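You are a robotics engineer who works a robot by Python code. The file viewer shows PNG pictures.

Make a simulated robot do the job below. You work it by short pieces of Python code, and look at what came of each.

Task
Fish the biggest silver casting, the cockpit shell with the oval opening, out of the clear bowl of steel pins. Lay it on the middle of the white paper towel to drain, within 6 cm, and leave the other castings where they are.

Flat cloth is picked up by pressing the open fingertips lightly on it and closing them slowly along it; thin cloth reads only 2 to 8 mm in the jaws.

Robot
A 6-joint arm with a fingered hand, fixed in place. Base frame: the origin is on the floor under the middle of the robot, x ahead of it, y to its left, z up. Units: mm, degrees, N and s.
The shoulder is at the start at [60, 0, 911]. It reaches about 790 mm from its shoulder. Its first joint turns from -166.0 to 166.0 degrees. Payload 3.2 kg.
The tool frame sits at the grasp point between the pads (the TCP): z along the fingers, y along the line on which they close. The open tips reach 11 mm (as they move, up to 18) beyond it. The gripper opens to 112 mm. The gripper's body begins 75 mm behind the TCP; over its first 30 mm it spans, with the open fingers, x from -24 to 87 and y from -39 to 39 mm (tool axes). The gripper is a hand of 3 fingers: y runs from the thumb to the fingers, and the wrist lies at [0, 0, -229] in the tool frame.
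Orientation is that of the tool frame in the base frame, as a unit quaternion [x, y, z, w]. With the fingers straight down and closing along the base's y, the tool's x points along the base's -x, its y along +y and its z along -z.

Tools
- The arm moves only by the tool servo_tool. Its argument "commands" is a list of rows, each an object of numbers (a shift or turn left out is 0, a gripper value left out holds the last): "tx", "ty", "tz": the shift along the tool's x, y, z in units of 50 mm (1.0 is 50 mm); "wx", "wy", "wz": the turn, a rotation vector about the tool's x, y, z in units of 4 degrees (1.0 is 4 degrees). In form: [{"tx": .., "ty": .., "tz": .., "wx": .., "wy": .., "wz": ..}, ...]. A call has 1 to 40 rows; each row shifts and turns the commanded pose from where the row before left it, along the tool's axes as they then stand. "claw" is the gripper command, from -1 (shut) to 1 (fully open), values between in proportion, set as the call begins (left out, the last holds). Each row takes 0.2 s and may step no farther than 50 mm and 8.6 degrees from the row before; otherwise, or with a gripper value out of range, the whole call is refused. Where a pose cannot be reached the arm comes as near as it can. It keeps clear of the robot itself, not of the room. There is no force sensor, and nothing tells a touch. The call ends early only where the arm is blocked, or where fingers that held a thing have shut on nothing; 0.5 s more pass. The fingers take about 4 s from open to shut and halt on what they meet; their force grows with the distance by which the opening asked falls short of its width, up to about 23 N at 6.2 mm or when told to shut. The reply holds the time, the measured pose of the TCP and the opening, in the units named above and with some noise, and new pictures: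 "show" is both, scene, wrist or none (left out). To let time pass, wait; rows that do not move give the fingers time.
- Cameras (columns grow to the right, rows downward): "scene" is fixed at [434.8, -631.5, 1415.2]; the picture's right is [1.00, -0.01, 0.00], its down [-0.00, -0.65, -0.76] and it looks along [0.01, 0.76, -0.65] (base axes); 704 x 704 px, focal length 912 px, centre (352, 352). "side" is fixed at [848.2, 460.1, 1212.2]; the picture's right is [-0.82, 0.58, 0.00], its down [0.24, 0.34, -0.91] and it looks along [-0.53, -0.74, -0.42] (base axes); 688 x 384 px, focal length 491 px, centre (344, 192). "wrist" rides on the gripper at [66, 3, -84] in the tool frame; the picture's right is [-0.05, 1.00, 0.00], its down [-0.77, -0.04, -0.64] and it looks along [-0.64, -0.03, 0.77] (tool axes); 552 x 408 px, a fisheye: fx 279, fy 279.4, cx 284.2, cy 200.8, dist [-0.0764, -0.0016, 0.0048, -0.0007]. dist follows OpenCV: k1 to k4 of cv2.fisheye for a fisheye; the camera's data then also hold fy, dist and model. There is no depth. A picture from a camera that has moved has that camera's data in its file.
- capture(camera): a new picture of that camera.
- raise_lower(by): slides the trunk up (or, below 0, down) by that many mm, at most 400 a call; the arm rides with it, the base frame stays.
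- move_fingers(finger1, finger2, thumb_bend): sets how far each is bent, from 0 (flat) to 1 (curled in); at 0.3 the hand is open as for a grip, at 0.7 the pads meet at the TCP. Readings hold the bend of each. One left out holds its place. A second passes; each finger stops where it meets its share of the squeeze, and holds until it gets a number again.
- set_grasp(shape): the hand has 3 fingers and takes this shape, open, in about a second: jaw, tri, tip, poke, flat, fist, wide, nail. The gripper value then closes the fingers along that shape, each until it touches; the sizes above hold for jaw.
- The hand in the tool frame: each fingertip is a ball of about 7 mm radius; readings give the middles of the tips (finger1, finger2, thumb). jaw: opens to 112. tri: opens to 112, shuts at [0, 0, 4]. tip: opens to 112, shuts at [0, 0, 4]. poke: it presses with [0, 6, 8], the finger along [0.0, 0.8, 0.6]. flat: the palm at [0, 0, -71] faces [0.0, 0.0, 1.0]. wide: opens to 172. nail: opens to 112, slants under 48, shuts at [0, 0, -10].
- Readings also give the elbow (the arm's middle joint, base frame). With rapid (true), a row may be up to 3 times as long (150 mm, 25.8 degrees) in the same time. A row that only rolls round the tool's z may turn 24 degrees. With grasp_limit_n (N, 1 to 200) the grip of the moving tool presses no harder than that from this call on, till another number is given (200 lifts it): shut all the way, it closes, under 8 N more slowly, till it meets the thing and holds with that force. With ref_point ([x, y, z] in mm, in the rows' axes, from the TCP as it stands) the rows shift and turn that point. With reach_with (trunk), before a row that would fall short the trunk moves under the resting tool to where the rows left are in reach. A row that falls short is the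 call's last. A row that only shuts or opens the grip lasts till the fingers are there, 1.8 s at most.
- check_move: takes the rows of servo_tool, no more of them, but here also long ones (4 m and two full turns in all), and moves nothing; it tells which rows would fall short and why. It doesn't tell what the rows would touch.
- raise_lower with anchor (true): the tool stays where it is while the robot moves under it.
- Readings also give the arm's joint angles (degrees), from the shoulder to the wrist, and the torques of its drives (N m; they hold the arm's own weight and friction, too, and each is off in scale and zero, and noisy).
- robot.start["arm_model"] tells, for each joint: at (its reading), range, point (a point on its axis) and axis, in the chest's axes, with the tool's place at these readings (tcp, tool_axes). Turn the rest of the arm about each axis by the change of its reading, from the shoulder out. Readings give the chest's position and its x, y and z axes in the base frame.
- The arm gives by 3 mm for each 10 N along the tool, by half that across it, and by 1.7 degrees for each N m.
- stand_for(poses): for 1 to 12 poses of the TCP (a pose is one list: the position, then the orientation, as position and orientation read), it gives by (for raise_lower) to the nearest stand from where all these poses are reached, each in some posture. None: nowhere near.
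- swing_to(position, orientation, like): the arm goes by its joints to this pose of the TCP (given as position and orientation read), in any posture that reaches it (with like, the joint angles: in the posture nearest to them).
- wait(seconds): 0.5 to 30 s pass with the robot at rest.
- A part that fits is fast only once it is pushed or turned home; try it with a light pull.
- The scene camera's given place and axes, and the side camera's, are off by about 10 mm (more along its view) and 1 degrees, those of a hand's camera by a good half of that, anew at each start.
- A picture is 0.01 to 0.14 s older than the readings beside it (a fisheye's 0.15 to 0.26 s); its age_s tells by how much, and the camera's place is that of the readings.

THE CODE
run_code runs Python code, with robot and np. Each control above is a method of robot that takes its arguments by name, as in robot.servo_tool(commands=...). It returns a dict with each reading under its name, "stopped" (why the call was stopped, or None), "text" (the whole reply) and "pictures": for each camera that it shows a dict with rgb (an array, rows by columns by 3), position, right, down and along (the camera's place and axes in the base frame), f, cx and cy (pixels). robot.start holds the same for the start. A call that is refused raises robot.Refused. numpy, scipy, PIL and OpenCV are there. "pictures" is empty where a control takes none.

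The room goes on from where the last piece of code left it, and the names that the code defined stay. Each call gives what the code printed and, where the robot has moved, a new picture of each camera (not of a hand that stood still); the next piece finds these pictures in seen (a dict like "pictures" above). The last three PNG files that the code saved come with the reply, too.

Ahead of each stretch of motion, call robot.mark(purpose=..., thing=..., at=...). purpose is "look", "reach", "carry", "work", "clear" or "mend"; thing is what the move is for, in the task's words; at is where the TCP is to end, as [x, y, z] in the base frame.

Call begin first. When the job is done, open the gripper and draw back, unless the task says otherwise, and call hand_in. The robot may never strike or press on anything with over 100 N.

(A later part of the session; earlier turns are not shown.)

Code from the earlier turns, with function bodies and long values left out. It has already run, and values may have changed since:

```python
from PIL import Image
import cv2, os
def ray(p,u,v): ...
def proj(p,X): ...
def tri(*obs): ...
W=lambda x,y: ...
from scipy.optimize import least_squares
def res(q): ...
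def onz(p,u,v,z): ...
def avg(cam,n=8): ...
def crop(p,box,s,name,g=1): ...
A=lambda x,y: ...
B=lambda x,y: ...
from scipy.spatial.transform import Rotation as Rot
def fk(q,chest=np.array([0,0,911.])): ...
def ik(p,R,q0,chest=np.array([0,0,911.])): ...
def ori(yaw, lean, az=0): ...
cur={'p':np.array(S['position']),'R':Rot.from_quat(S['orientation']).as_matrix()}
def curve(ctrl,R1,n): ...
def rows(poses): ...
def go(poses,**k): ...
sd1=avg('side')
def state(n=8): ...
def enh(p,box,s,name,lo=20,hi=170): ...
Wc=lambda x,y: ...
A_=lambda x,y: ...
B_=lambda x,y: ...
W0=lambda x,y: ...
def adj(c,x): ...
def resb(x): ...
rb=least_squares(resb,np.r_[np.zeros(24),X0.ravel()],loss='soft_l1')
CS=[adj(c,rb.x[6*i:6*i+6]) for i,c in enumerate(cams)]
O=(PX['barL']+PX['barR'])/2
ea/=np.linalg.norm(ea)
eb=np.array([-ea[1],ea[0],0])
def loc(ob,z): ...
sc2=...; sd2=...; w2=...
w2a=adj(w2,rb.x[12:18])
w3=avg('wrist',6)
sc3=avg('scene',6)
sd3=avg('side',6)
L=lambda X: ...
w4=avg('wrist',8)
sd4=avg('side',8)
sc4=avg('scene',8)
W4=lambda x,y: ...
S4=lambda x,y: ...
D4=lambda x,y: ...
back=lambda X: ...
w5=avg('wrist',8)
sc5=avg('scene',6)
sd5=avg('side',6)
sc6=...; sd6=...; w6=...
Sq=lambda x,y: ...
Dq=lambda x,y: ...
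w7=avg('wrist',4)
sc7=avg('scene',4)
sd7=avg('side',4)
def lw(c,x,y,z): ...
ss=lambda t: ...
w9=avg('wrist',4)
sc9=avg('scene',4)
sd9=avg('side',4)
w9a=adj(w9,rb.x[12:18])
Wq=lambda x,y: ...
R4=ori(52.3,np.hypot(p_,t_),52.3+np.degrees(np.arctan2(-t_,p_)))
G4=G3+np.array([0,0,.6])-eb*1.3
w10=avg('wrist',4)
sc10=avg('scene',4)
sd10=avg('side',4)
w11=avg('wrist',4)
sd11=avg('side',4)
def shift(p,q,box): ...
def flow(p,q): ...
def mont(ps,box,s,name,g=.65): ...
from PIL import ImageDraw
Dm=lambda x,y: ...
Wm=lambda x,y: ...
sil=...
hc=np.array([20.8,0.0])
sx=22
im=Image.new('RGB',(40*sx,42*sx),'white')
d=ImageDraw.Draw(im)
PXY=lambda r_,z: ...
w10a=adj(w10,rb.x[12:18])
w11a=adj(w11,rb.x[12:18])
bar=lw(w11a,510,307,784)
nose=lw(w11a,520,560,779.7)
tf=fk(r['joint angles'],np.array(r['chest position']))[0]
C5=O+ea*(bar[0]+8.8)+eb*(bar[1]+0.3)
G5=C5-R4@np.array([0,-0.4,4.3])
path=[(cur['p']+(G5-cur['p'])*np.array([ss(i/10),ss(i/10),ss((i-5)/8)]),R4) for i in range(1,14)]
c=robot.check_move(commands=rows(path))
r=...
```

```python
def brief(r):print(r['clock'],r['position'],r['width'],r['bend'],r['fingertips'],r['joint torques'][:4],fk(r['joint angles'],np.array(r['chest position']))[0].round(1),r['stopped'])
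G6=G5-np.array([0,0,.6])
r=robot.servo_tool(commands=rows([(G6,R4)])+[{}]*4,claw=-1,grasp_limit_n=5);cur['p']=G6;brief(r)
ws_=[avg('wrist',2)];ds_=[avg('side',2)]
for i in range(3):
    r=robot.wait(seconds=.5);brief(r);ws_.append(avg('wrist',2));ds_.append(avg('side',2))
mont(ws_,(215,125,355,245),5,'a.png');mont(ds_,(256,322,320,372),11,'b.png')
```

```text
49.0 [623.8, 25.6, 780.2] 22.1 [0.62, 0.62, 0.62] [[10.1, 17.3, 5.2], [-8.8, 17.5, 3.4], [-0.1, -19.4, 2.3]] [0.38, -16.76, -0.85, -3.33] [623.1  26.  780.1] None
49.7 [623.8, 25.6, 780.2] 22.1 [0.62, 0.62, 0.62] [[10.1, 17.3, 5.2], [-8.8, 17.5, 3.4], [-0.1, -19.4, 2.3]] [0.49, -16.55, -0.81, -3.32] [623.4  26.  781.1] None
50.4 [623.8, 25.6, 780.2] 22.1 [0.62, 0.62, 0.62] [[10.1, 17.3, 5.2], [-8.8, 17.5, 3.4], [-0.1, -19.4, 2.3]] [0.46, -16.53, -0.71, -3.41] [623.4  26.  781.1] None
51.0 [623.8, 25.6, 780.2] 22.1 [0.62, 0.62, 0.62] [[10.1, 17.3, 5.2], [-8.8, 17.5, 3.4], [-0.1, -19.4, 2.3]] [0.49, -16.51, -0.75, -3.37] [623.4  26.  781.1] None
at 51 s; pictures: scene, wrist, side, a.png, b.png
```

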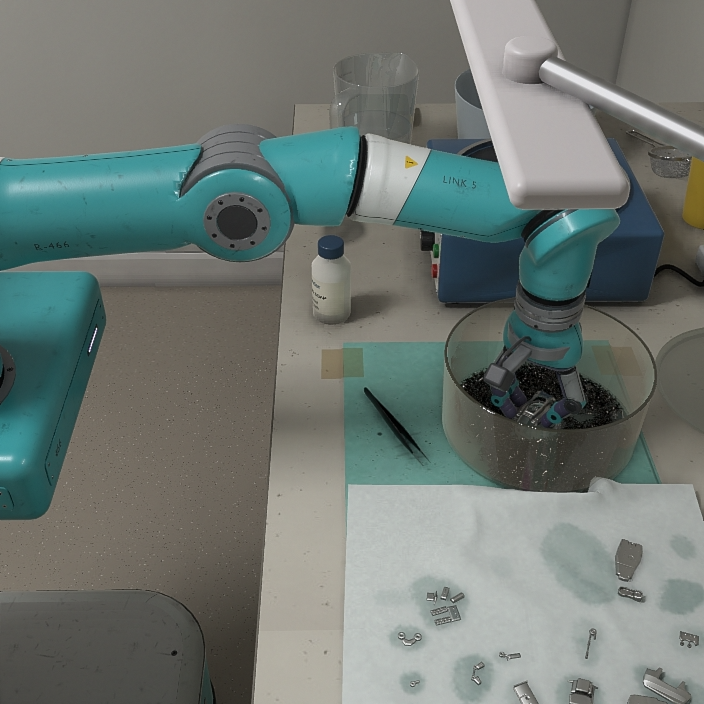

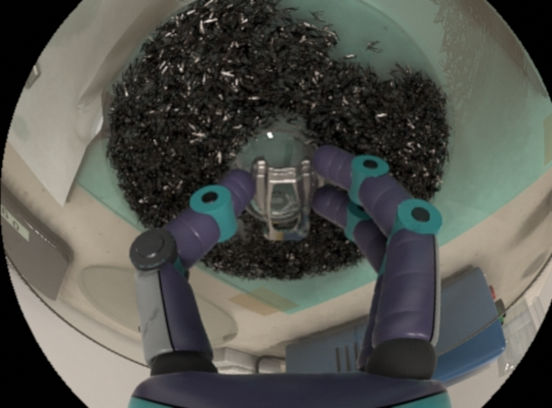

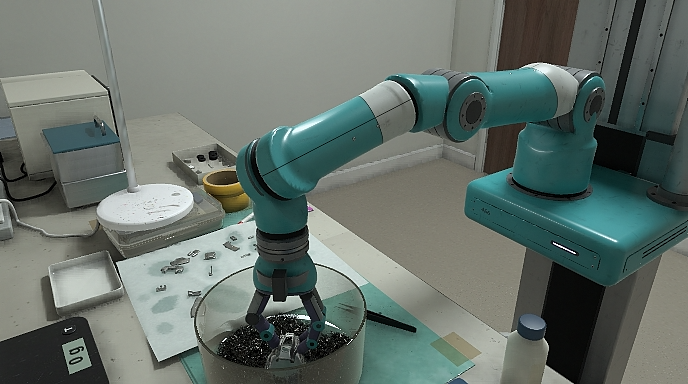

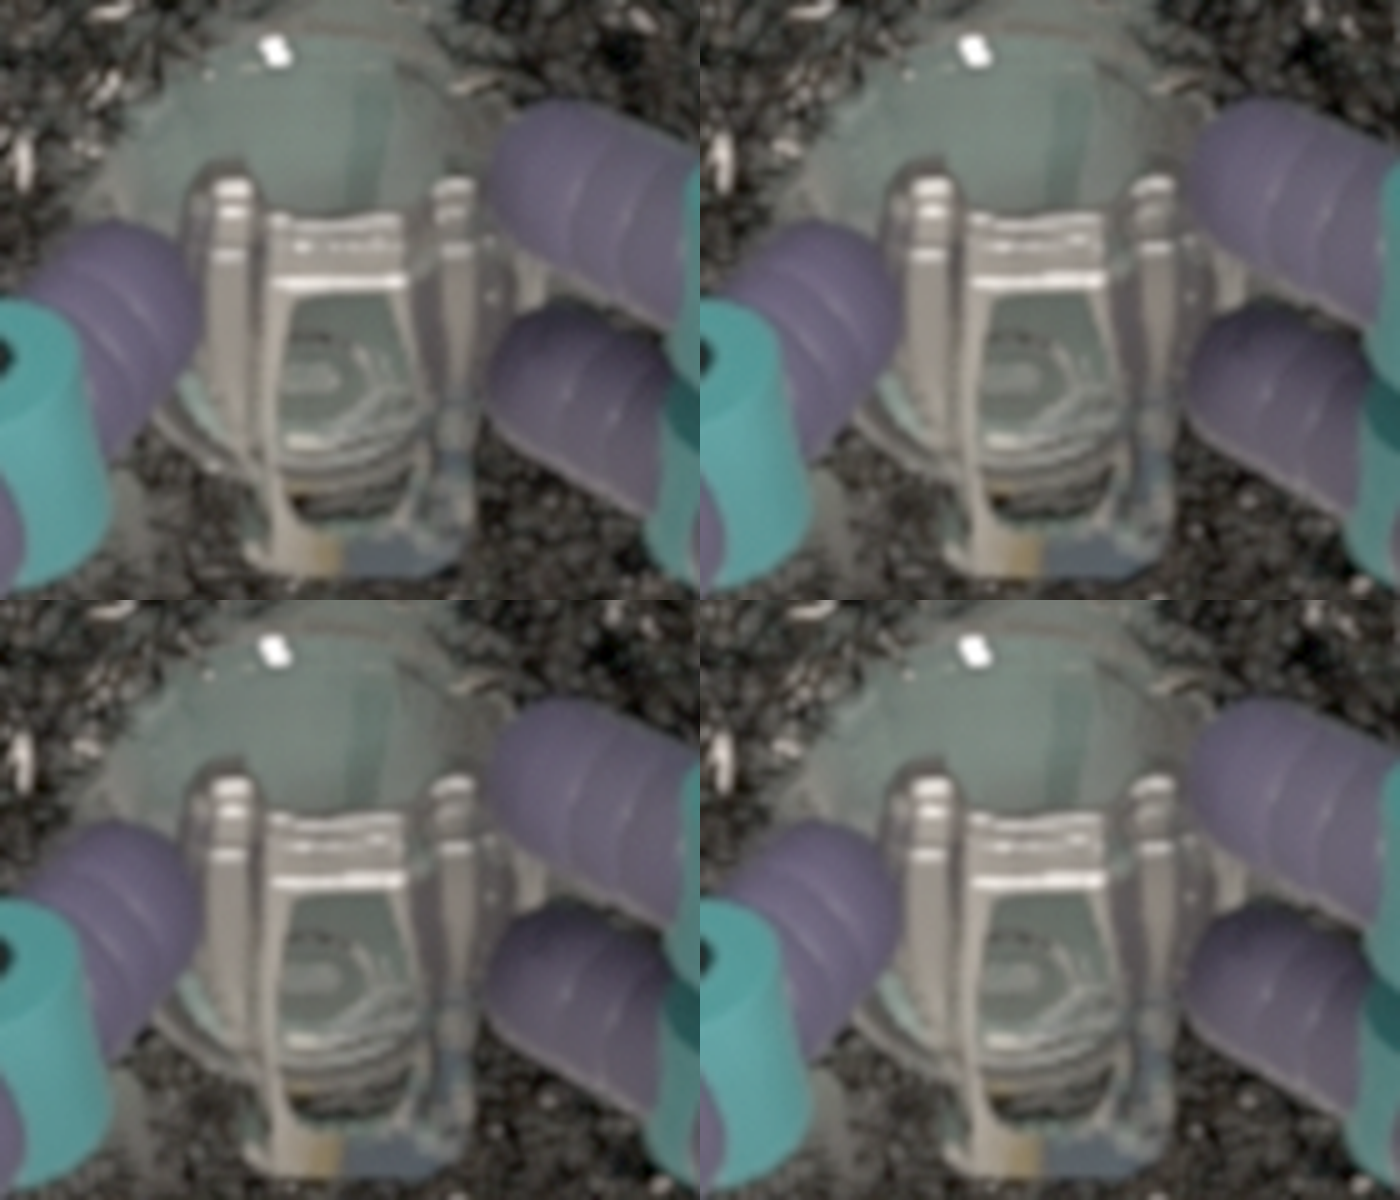

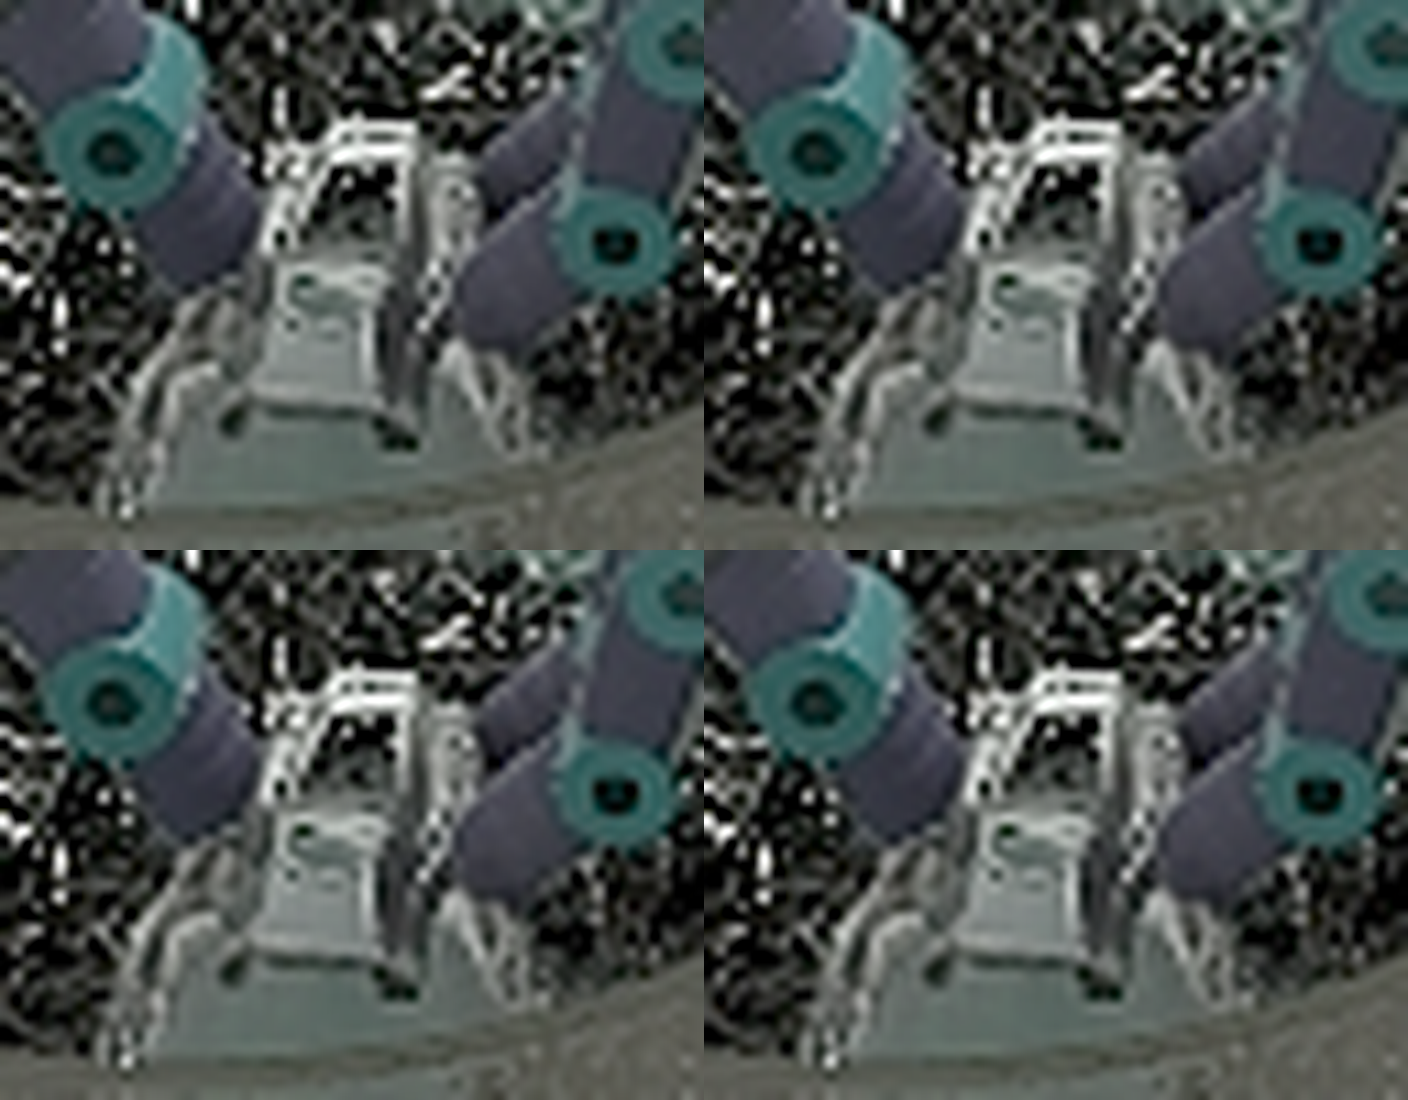

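```python
wA=avg('wrist',4);dA=avg('side',4)
robot.mark(purpose='carry',thing='cockpit shell casting',at=[591,-172,767])
tgt=G6+np.array([0,0,3.])-ea*1.5
r=robot.servo_tool(commands=rows([(G6+(tgt-G6)*i/7,R4) for i in range(1,8)]));cur['p']=tgt;brief(r)
wB=avg('wrist',4);dB=avg('side',4)
print('shell in wrist',shift(wA,wB,(262,158,308,190)),'shell in side',shift(dA,dB,(280,330,298,362)),'hand in side',shift(dA,dB,(262,262,308,292)))
mont([wA,wB],(215,125,355,245),5,'a.png');mont([dA,dB],(256,322,320,372),11,'b.png')
```

```text
56.1 [622.1, 24.6, 781.4] 20.4 [0.63, 0.63, 0.63] [[10.3, 16.8, 3.8], [-10.1, 17.4, 3.8], [-0.3, -17.4, 3.7]] [0.71, -16.69, -0.79, -3.09] [622.2  25.3 783. ] None
shell in wrist [ 1.35 -3.28] shell in side [ 0.67 -0.51] hand in side [ 0.51 -2.66]
at 56 s; pictures: scene, wrist, side, a.png, b.png
```

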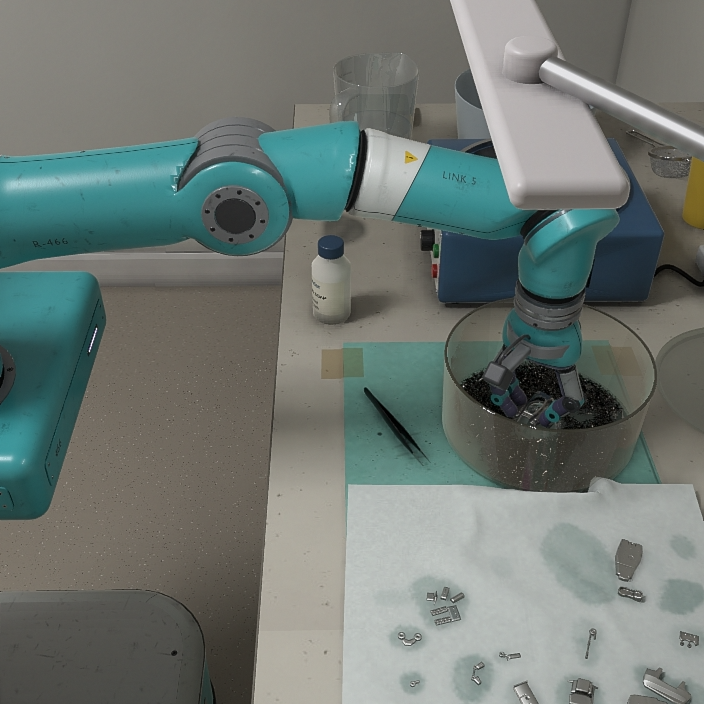

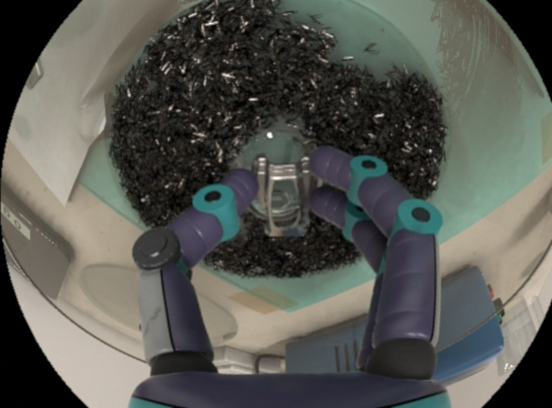

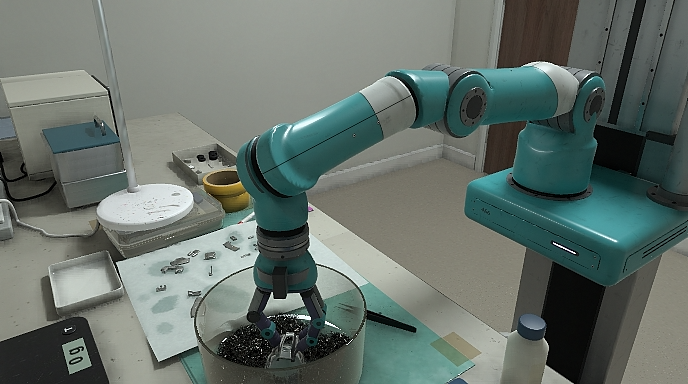

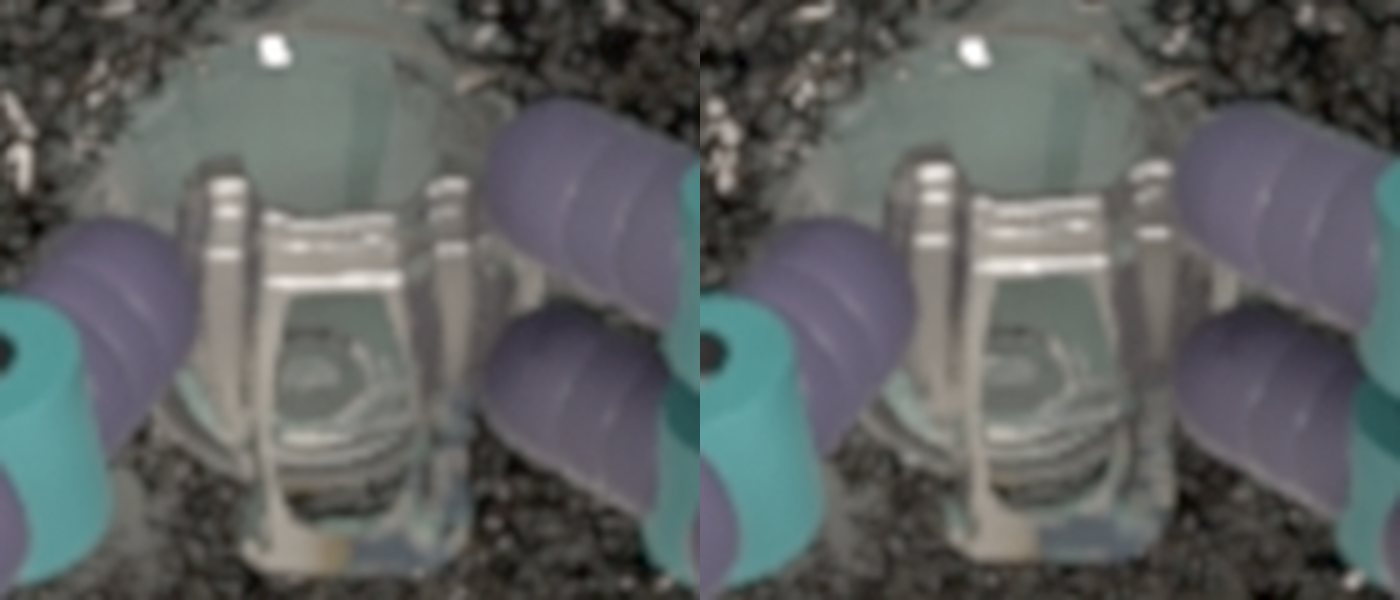

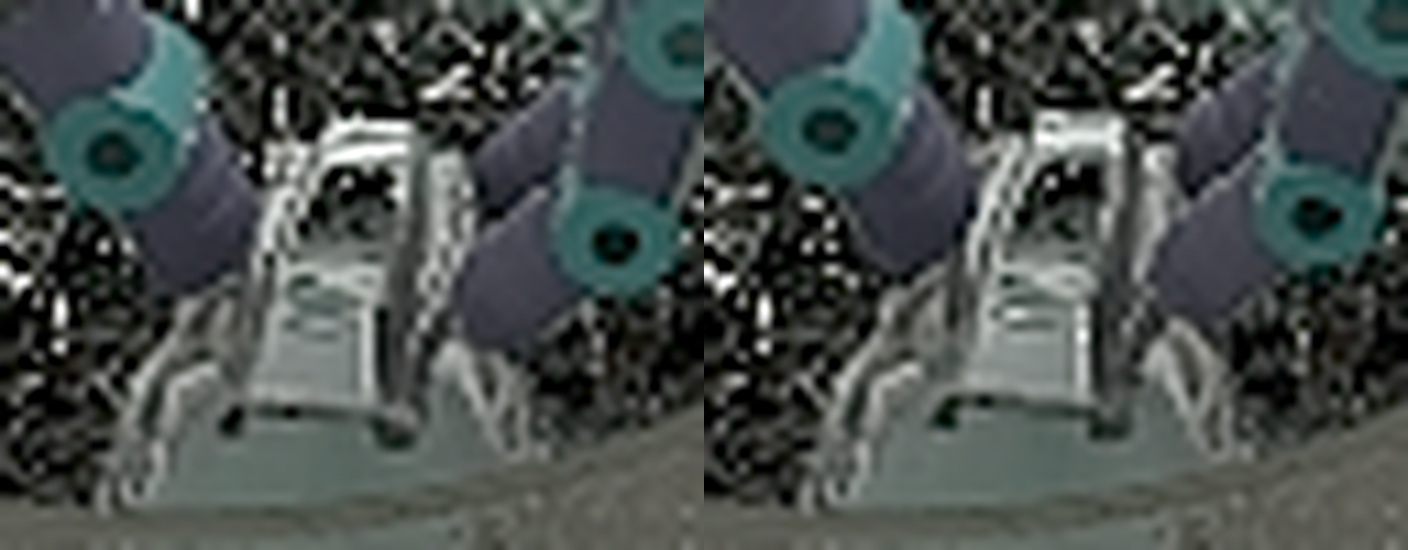

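```python
Linv=lambda v:O*np.array([1,1,0])+ea*v[0]+eb*v[1]+np.array([0,0,v[2]])
# shell frame: origin bar centre
Mdl={'barL':(0,4.75,0),'barR':(0,-4.75,0),'noseL':(38.5,7.2,-4.3),'noseR':(38.5,-7.2,-4.3),'railL':(-5.1,8.4,-5.5),'railR':(-5.1,-8.4,-5.5)}
ob={'barL':[W4(515,438),S4(338,358)],'barR':[W4(355,400),S4(422,452)],'noseL':[W4(540,828),S4(540,150),D4(440,560)],'noseR':[W4(350,745),S4(665,285),D4(280,598)],'railL':[W4(615,335),S4(240,390),D4(585,180)],'railR':[W4(320,235),S4(385,535)]}
def pose(x,v):return Linv(Rot.from_rotvec(np.radians(x[3:])).apply(v)+x[:3])
f=least_squares(lambda x:np.concatenate([(proj(c_,pose(x,Mdl[n]))[0]-(u,v)) for n in ob for c_,u,v in ob[n]]),[2,1,788,25,0,0]);print(f.x.round(1),np.abs(f.fun).max().round(1))
hw=lambda a:np.interp(a,[-4.5,-1,3.5,9.5,15.5,22.5,30,37],[10.6,12.5,13.3,13.45,12.65,11.15,10.55,10.7])
for x,y in[(700,315),(722,355),(742,410),(745,460),(735,520),(715,580),(685,640),(662,700),(660,760)]:
    c_,u,v=W4(x,y);g=least_squares(lambda s:proj(c_,pose(f.x,(s[0],hw(s[0]),s[1])))[0]-(u,v),[10,-9]);print((x,y),g.x.round(1))
for n,t in zip(('f1','f2','th'),([2.8,11.6,774.5],[21.8,16.9,775.1],[12.1,-15.3,777.6])):print(n,Rot.from_rotvec(np.radians(f.x[3:])).inv().apply(np.array(t)-f.x[:3]).round(1))
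# height of the bar and the nose from wrist views at two heights (shell unmoved)
print(L(tri((CS[2],235+47.85,65+40.2),(w2a,170+491/4.5,90+384/4.5))[0]),L(tri((CS[2],235+36,65+29),(w2a,170+392/4.5,90+295/4.5))[0]))
f_=w4['rgb'].astype(float);ws=dict(w4);ws['rgb']=np.clip(f_+1.5*(f_-cv2.GaussianBlur(f_,(0,0),1.3)),0,255)
enh(ws,(240,140,350,255),9,'a.png',20,150)
```

```text
[  2.1   0.9 788.7  22.    2.8  -4.2] 2.1
(700, 315) [-3.7 -9.8]
(722, 355) [ -1.2 -10.2]
(742, 410) [  5. -13.]
(745, 460) [ 15.5 -19.6]
(735, 520) [ 15.5 -14.8]
(715, 580) [15.5 -9.9]
(685, 640) [ 35.  -20.3]
(662, 700) [ 36.9 -16.2]
(660, 760) [15.5  3.2]
f1 [  0.9   4.7 -17.1]
f2 [ 19.5  11.4 -17.9]
th [ 11.7 -18.3  -3.8]
[1.9593104e-01 2.9484068e-01 7.8390000e+02] [ -5.73253255  -7.6916053  779.4       ]
at 56 s; pictures: a.png
```

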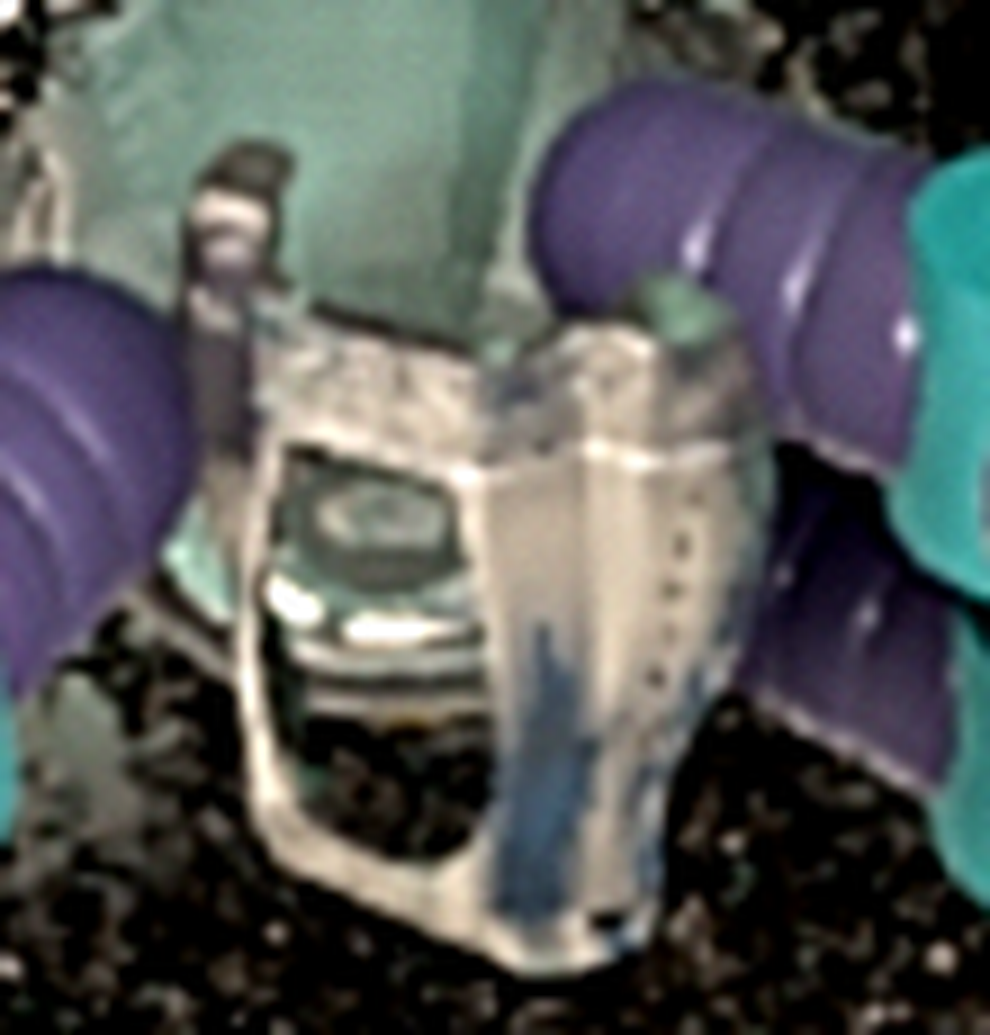

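```python
wBa=adj(wB,rb.x[12:18])
print('bar',L(onz(wBa,215+(1041-700)/5,125+266/5,784)).round(1),'tcp',L(cur['p']).round(1))
G7=cur['p']+ea*1.0-eb*0.3;G7[2]=778.8
path=[(cur['p']+(G7-cur['p'])*ss((i-1)/5),R4) for i in range(1,7)]
robot.mark(purpose='mend',thing='cockpit shell casting',at=G7.round(1).tolist())
r=robot.servo_tool(commands=rows(path),claw=-0.46,grasp_limit_n=12);cur['p']=G7;brief(r)
wC=avg('wrist',4);dC=avg('side',4);sC=avg('scene',4)
print('vs try3 open: side',shift(sd9,dC,(262,262,308,292)),'scene',shift(sc9,sC,(515,330,575,362)),flow(w9,wC))
mont([w9,wC],(215,125,355,245),5,'a.png');mont([sd9,dC],(256,322,320,372),11,'b.png');mont([sc9,sC],(500,382,572,438),10,'c.png',.55)
```

```text
bar [  0.9   3.1 784. ] tcp [  8.8   3.  783.5]
58.5 [622.3, 25.5, 778.8] 29.6 [0.59, 0.6, 0.6] [[9.4, 21.8, 4.0], [-10.7, 21.0, 3.9], [-0.3, -23.4, 4.1]] [0.48, -16.65, -0.81, -3.76] [623.1  26.3 778.1] None
vs try3 open: side [1.32 0.66] scene [-0.49  0.85] (array([-0.77,  0.77, -1.42]), array([-0.07,  0.02,  0.97]))
at 59 s; pictures: scene, wrist, side, a.png, b.png, c.png
```

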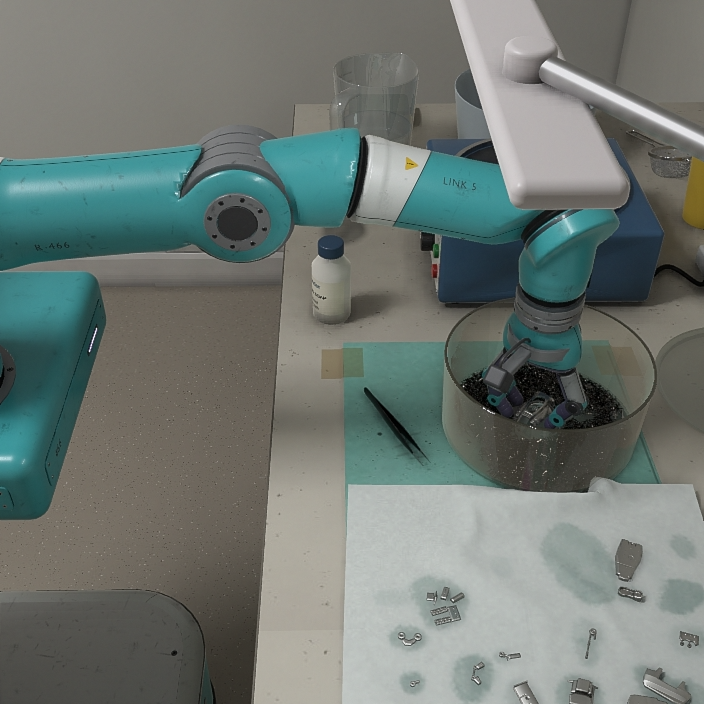

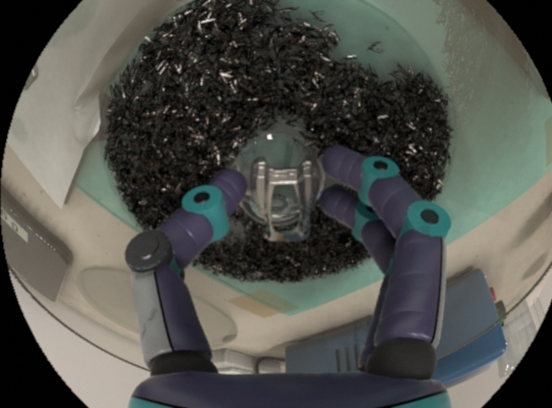

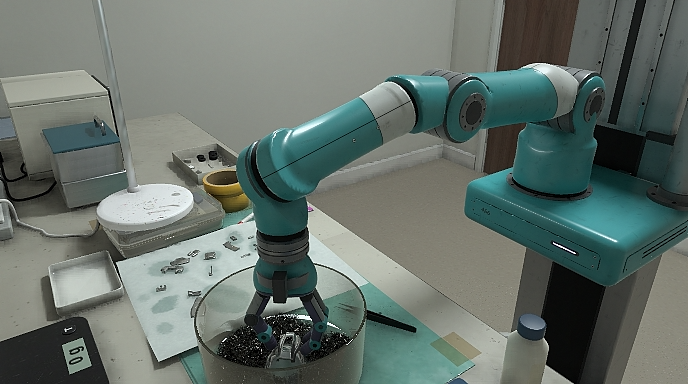

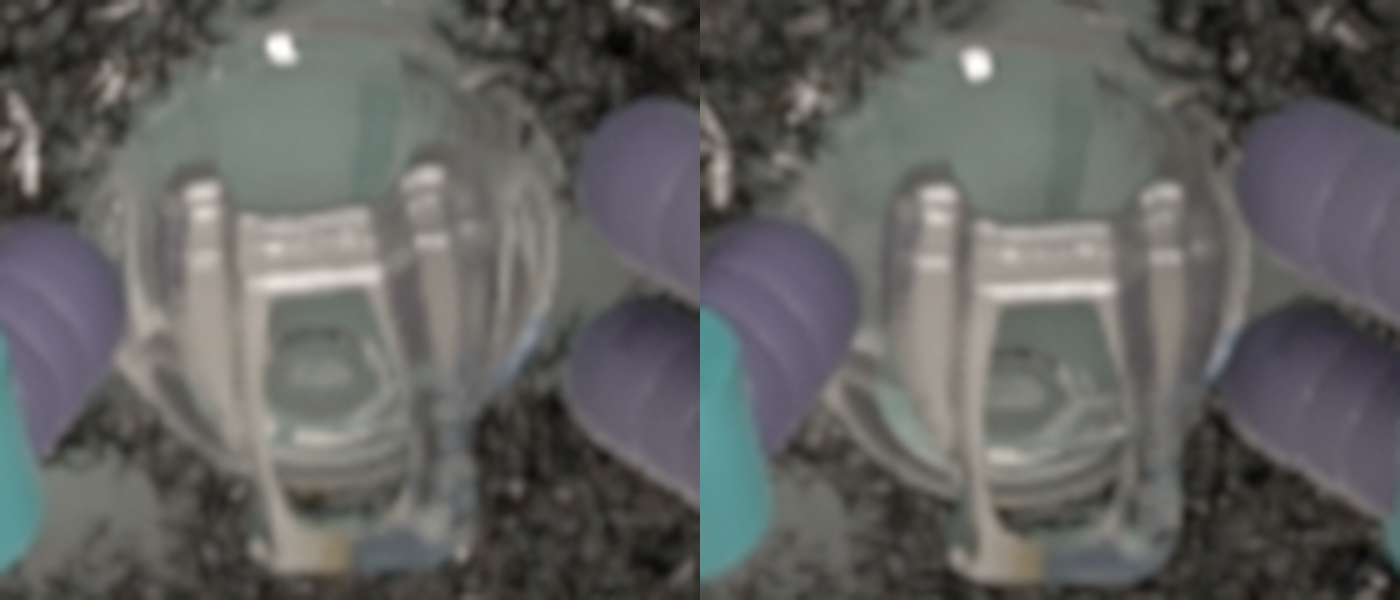

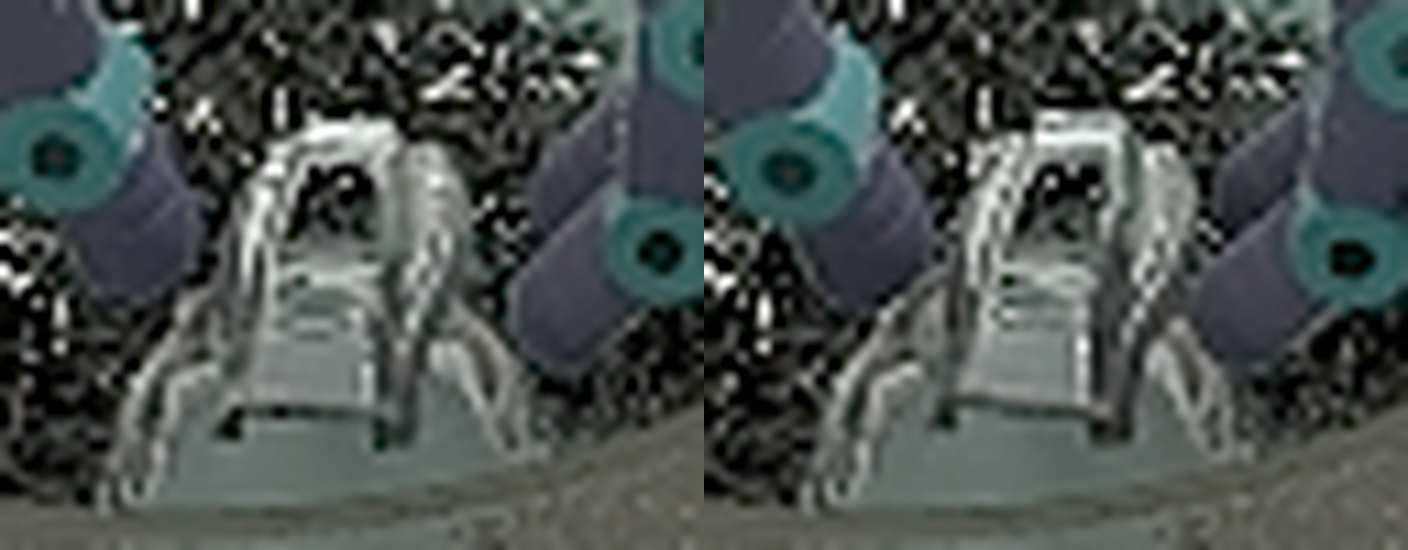

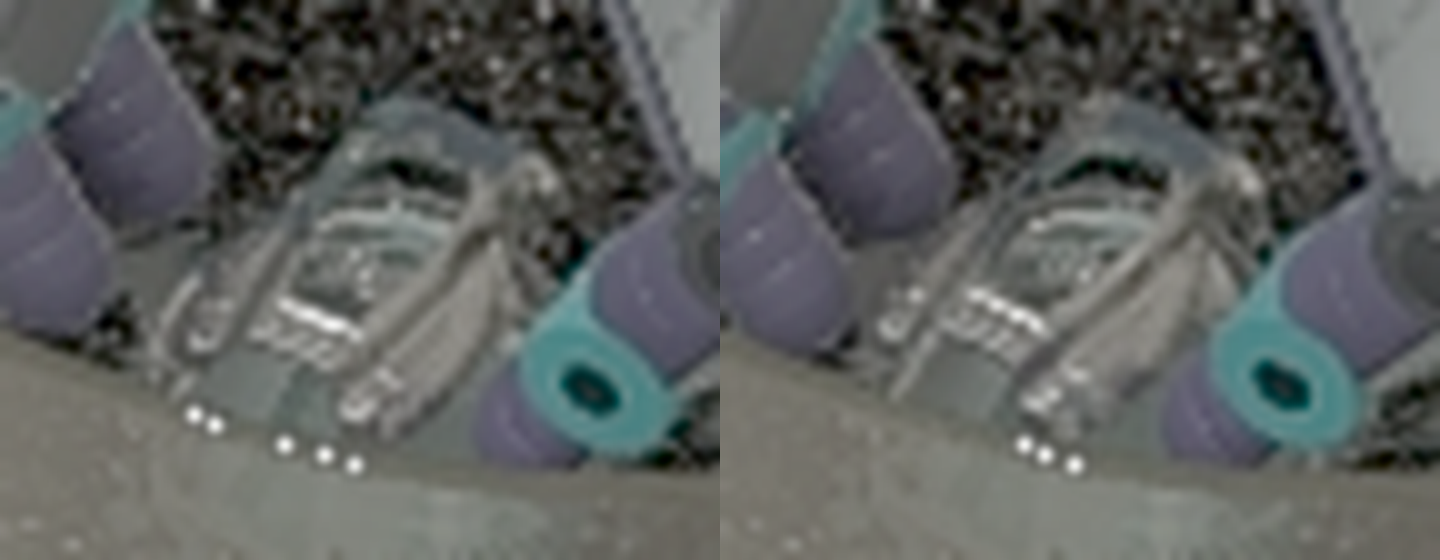

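```python
dC2=avg('side',4);s_=shift(sd9,dC2,(262,262,308,292));print(s_)
dz=float(np.clip((s_[1]+0.2)*1.5-0.5,0,0.9));print('dz',dz)
G8=G7+np.array([0,0,dz])
r=robot.servo_tool(commands=rows([(G8,R4)])+[{}]*5,claw=19/56-1,grasp_limit_n=7);cur['p']=G8;brief(r)
wD=avg('wrist',4);dD=avg('side',4);sD=avg('scene',4)
print('vs try3 open: side',shift(sd9,dD,(262,262,308,292)))
mont([wA,wD],(215,125,355,245),5,'a.png');mont([dA,dD],(256,322,320,372),11,'b.png');mont([sC,sD],(500,382,572,438),10,'c.png',.55)
```

```text
[1.35 0.67]
dz 0.8050000000000002
64.0 [622.9, 25.2, 779.7] 23.9 [0.62, 0.62, 0.61] [[9.9, 18.5, 3.9], [-10.1, 19.5, 3.8], [0.0, -18.6, 2.6]] [0.55, -16.71, -0.81, -3.53] [623.3  25.3 779.7] None
vs try3 open: side [ 0.75 -0.42]
at 64 s; pictures: scene, wrist, side, a.png, b.png, c.png
```

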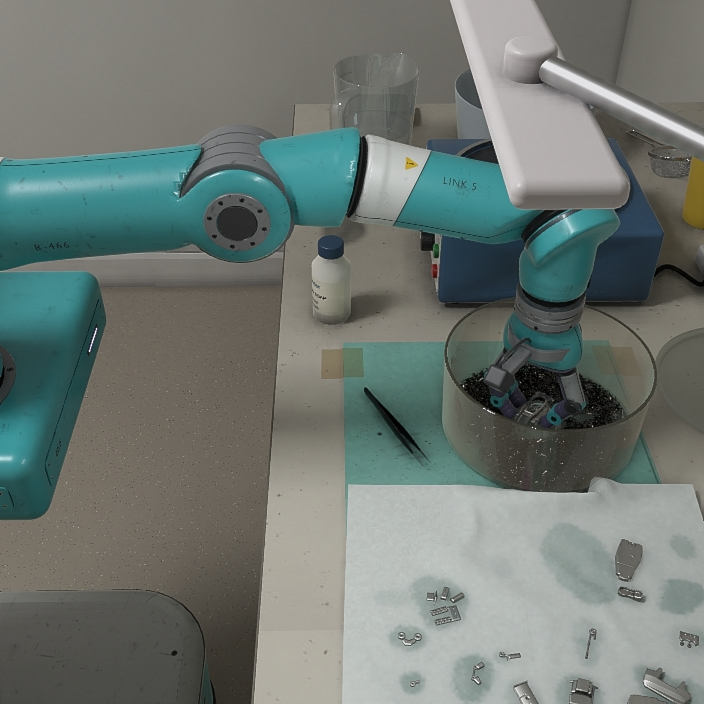

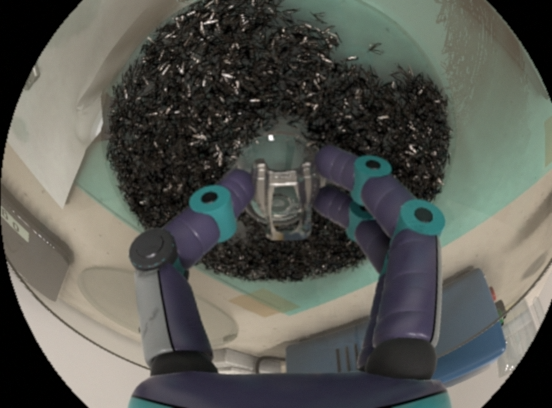

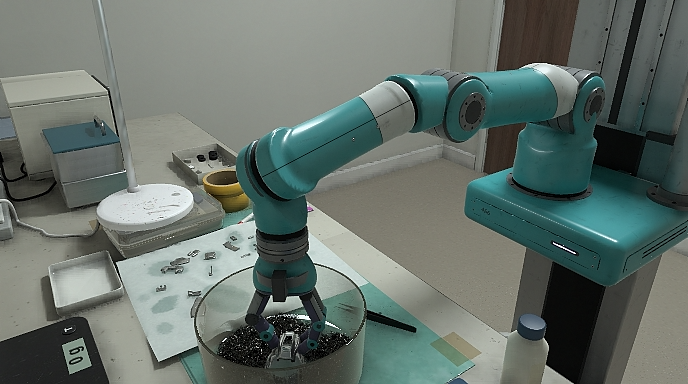

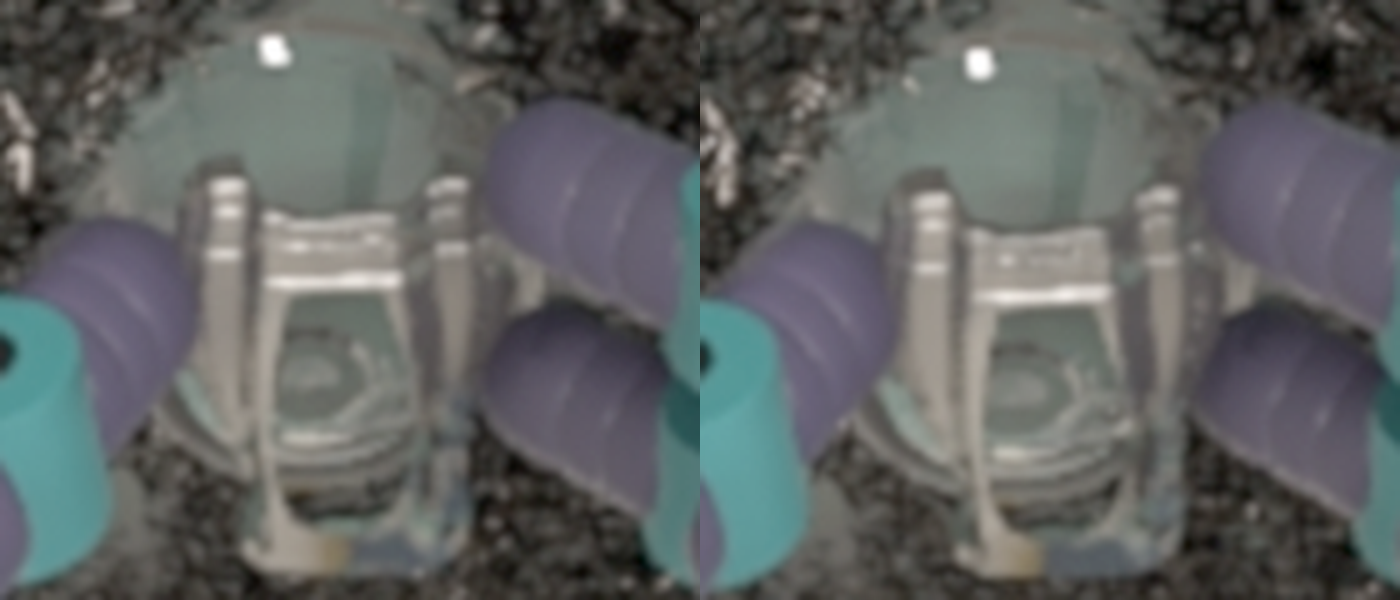

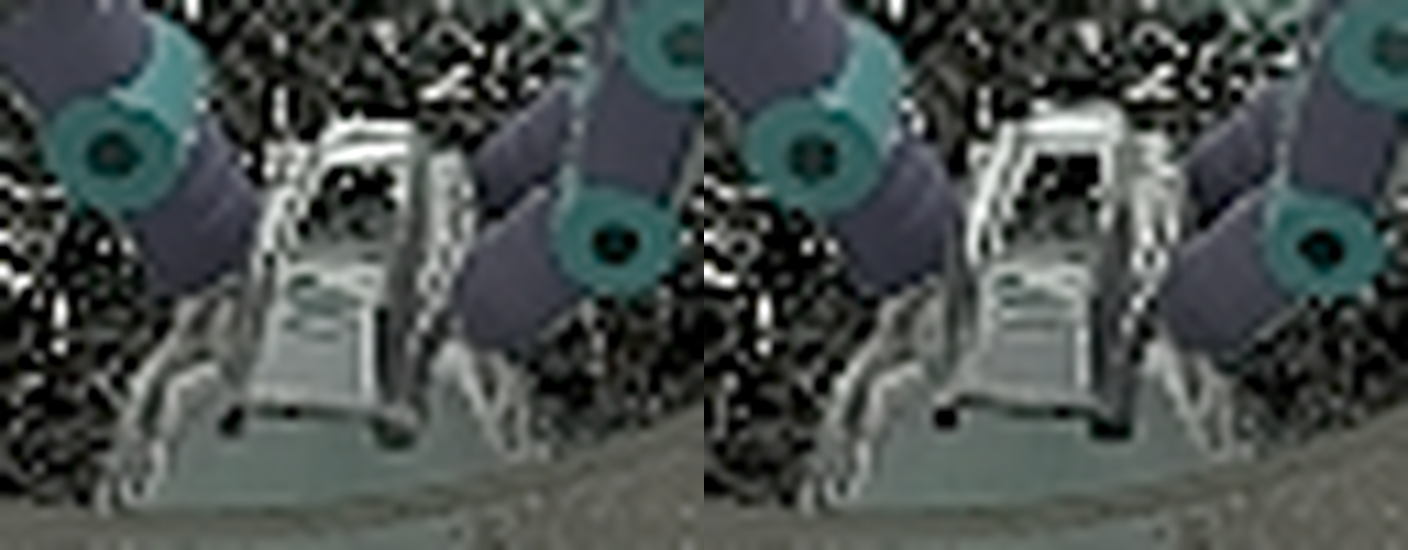

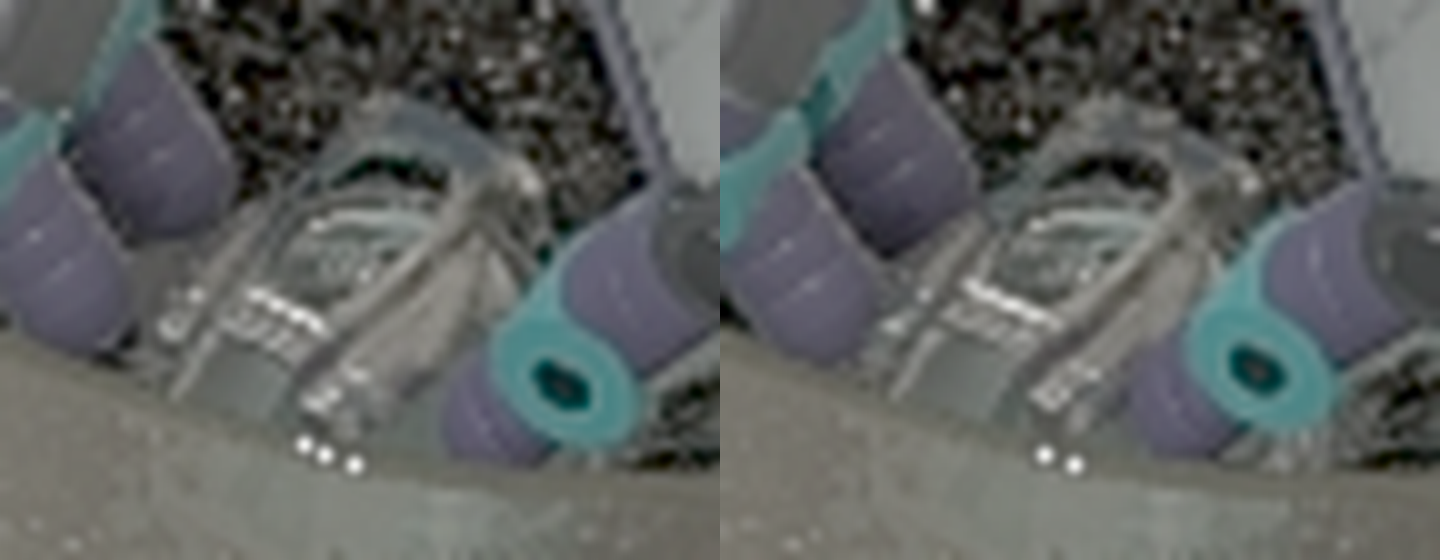

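```python
wD2=avg('wrist',3);dD2=avg('side',3);print('drift',shift(wD,wD2,(262,158,308,190)))
robot.mark(purpose='carry',thing='cockpit shell casting',at=[591,-172,767])
tgt=G8+np.array([0,0,4.])
r=robot.servo_tool(commands=rows([(G8+(tgt-G8)*(i/6)**1.5,R4) for i in range(1,7)]));cur['p']=tgt;brief(r)
wE=avg('wrist',3);dE=avg('side',3)
print('shell in wrist',shift(wD2,wE,(262,158,308,190)),'shell in side',shift(dD2,dE,(280,330,298,362)),'hand in side',shift(dD2,dE,(262,262,308,292)))
mont([wD2,wE],(215,125,355,245),5,'a.png');mont([dD2,dE],(256,322,320,372),11,'b.png')
```

```text
drift [-0.02 -0.03]
69.3 [623.0, 24.6, 781.1] 23.9 [0.62, 0.62, 0.61] [[9.9, 18.5, 3.9], [-10.1, 19.5, 3.8], [0.0, -18.6, 2.6]] [0.65, -17.22, -0.82, -3.58] [623.3  25.4 783. ] None
shell in wrist [0.07 0.44] shell in side [ 0.09 -1.76] hand in side [-0.02 -2.49]
at 69 s; pictures: scene, wrist, side, a.png, b.png
```

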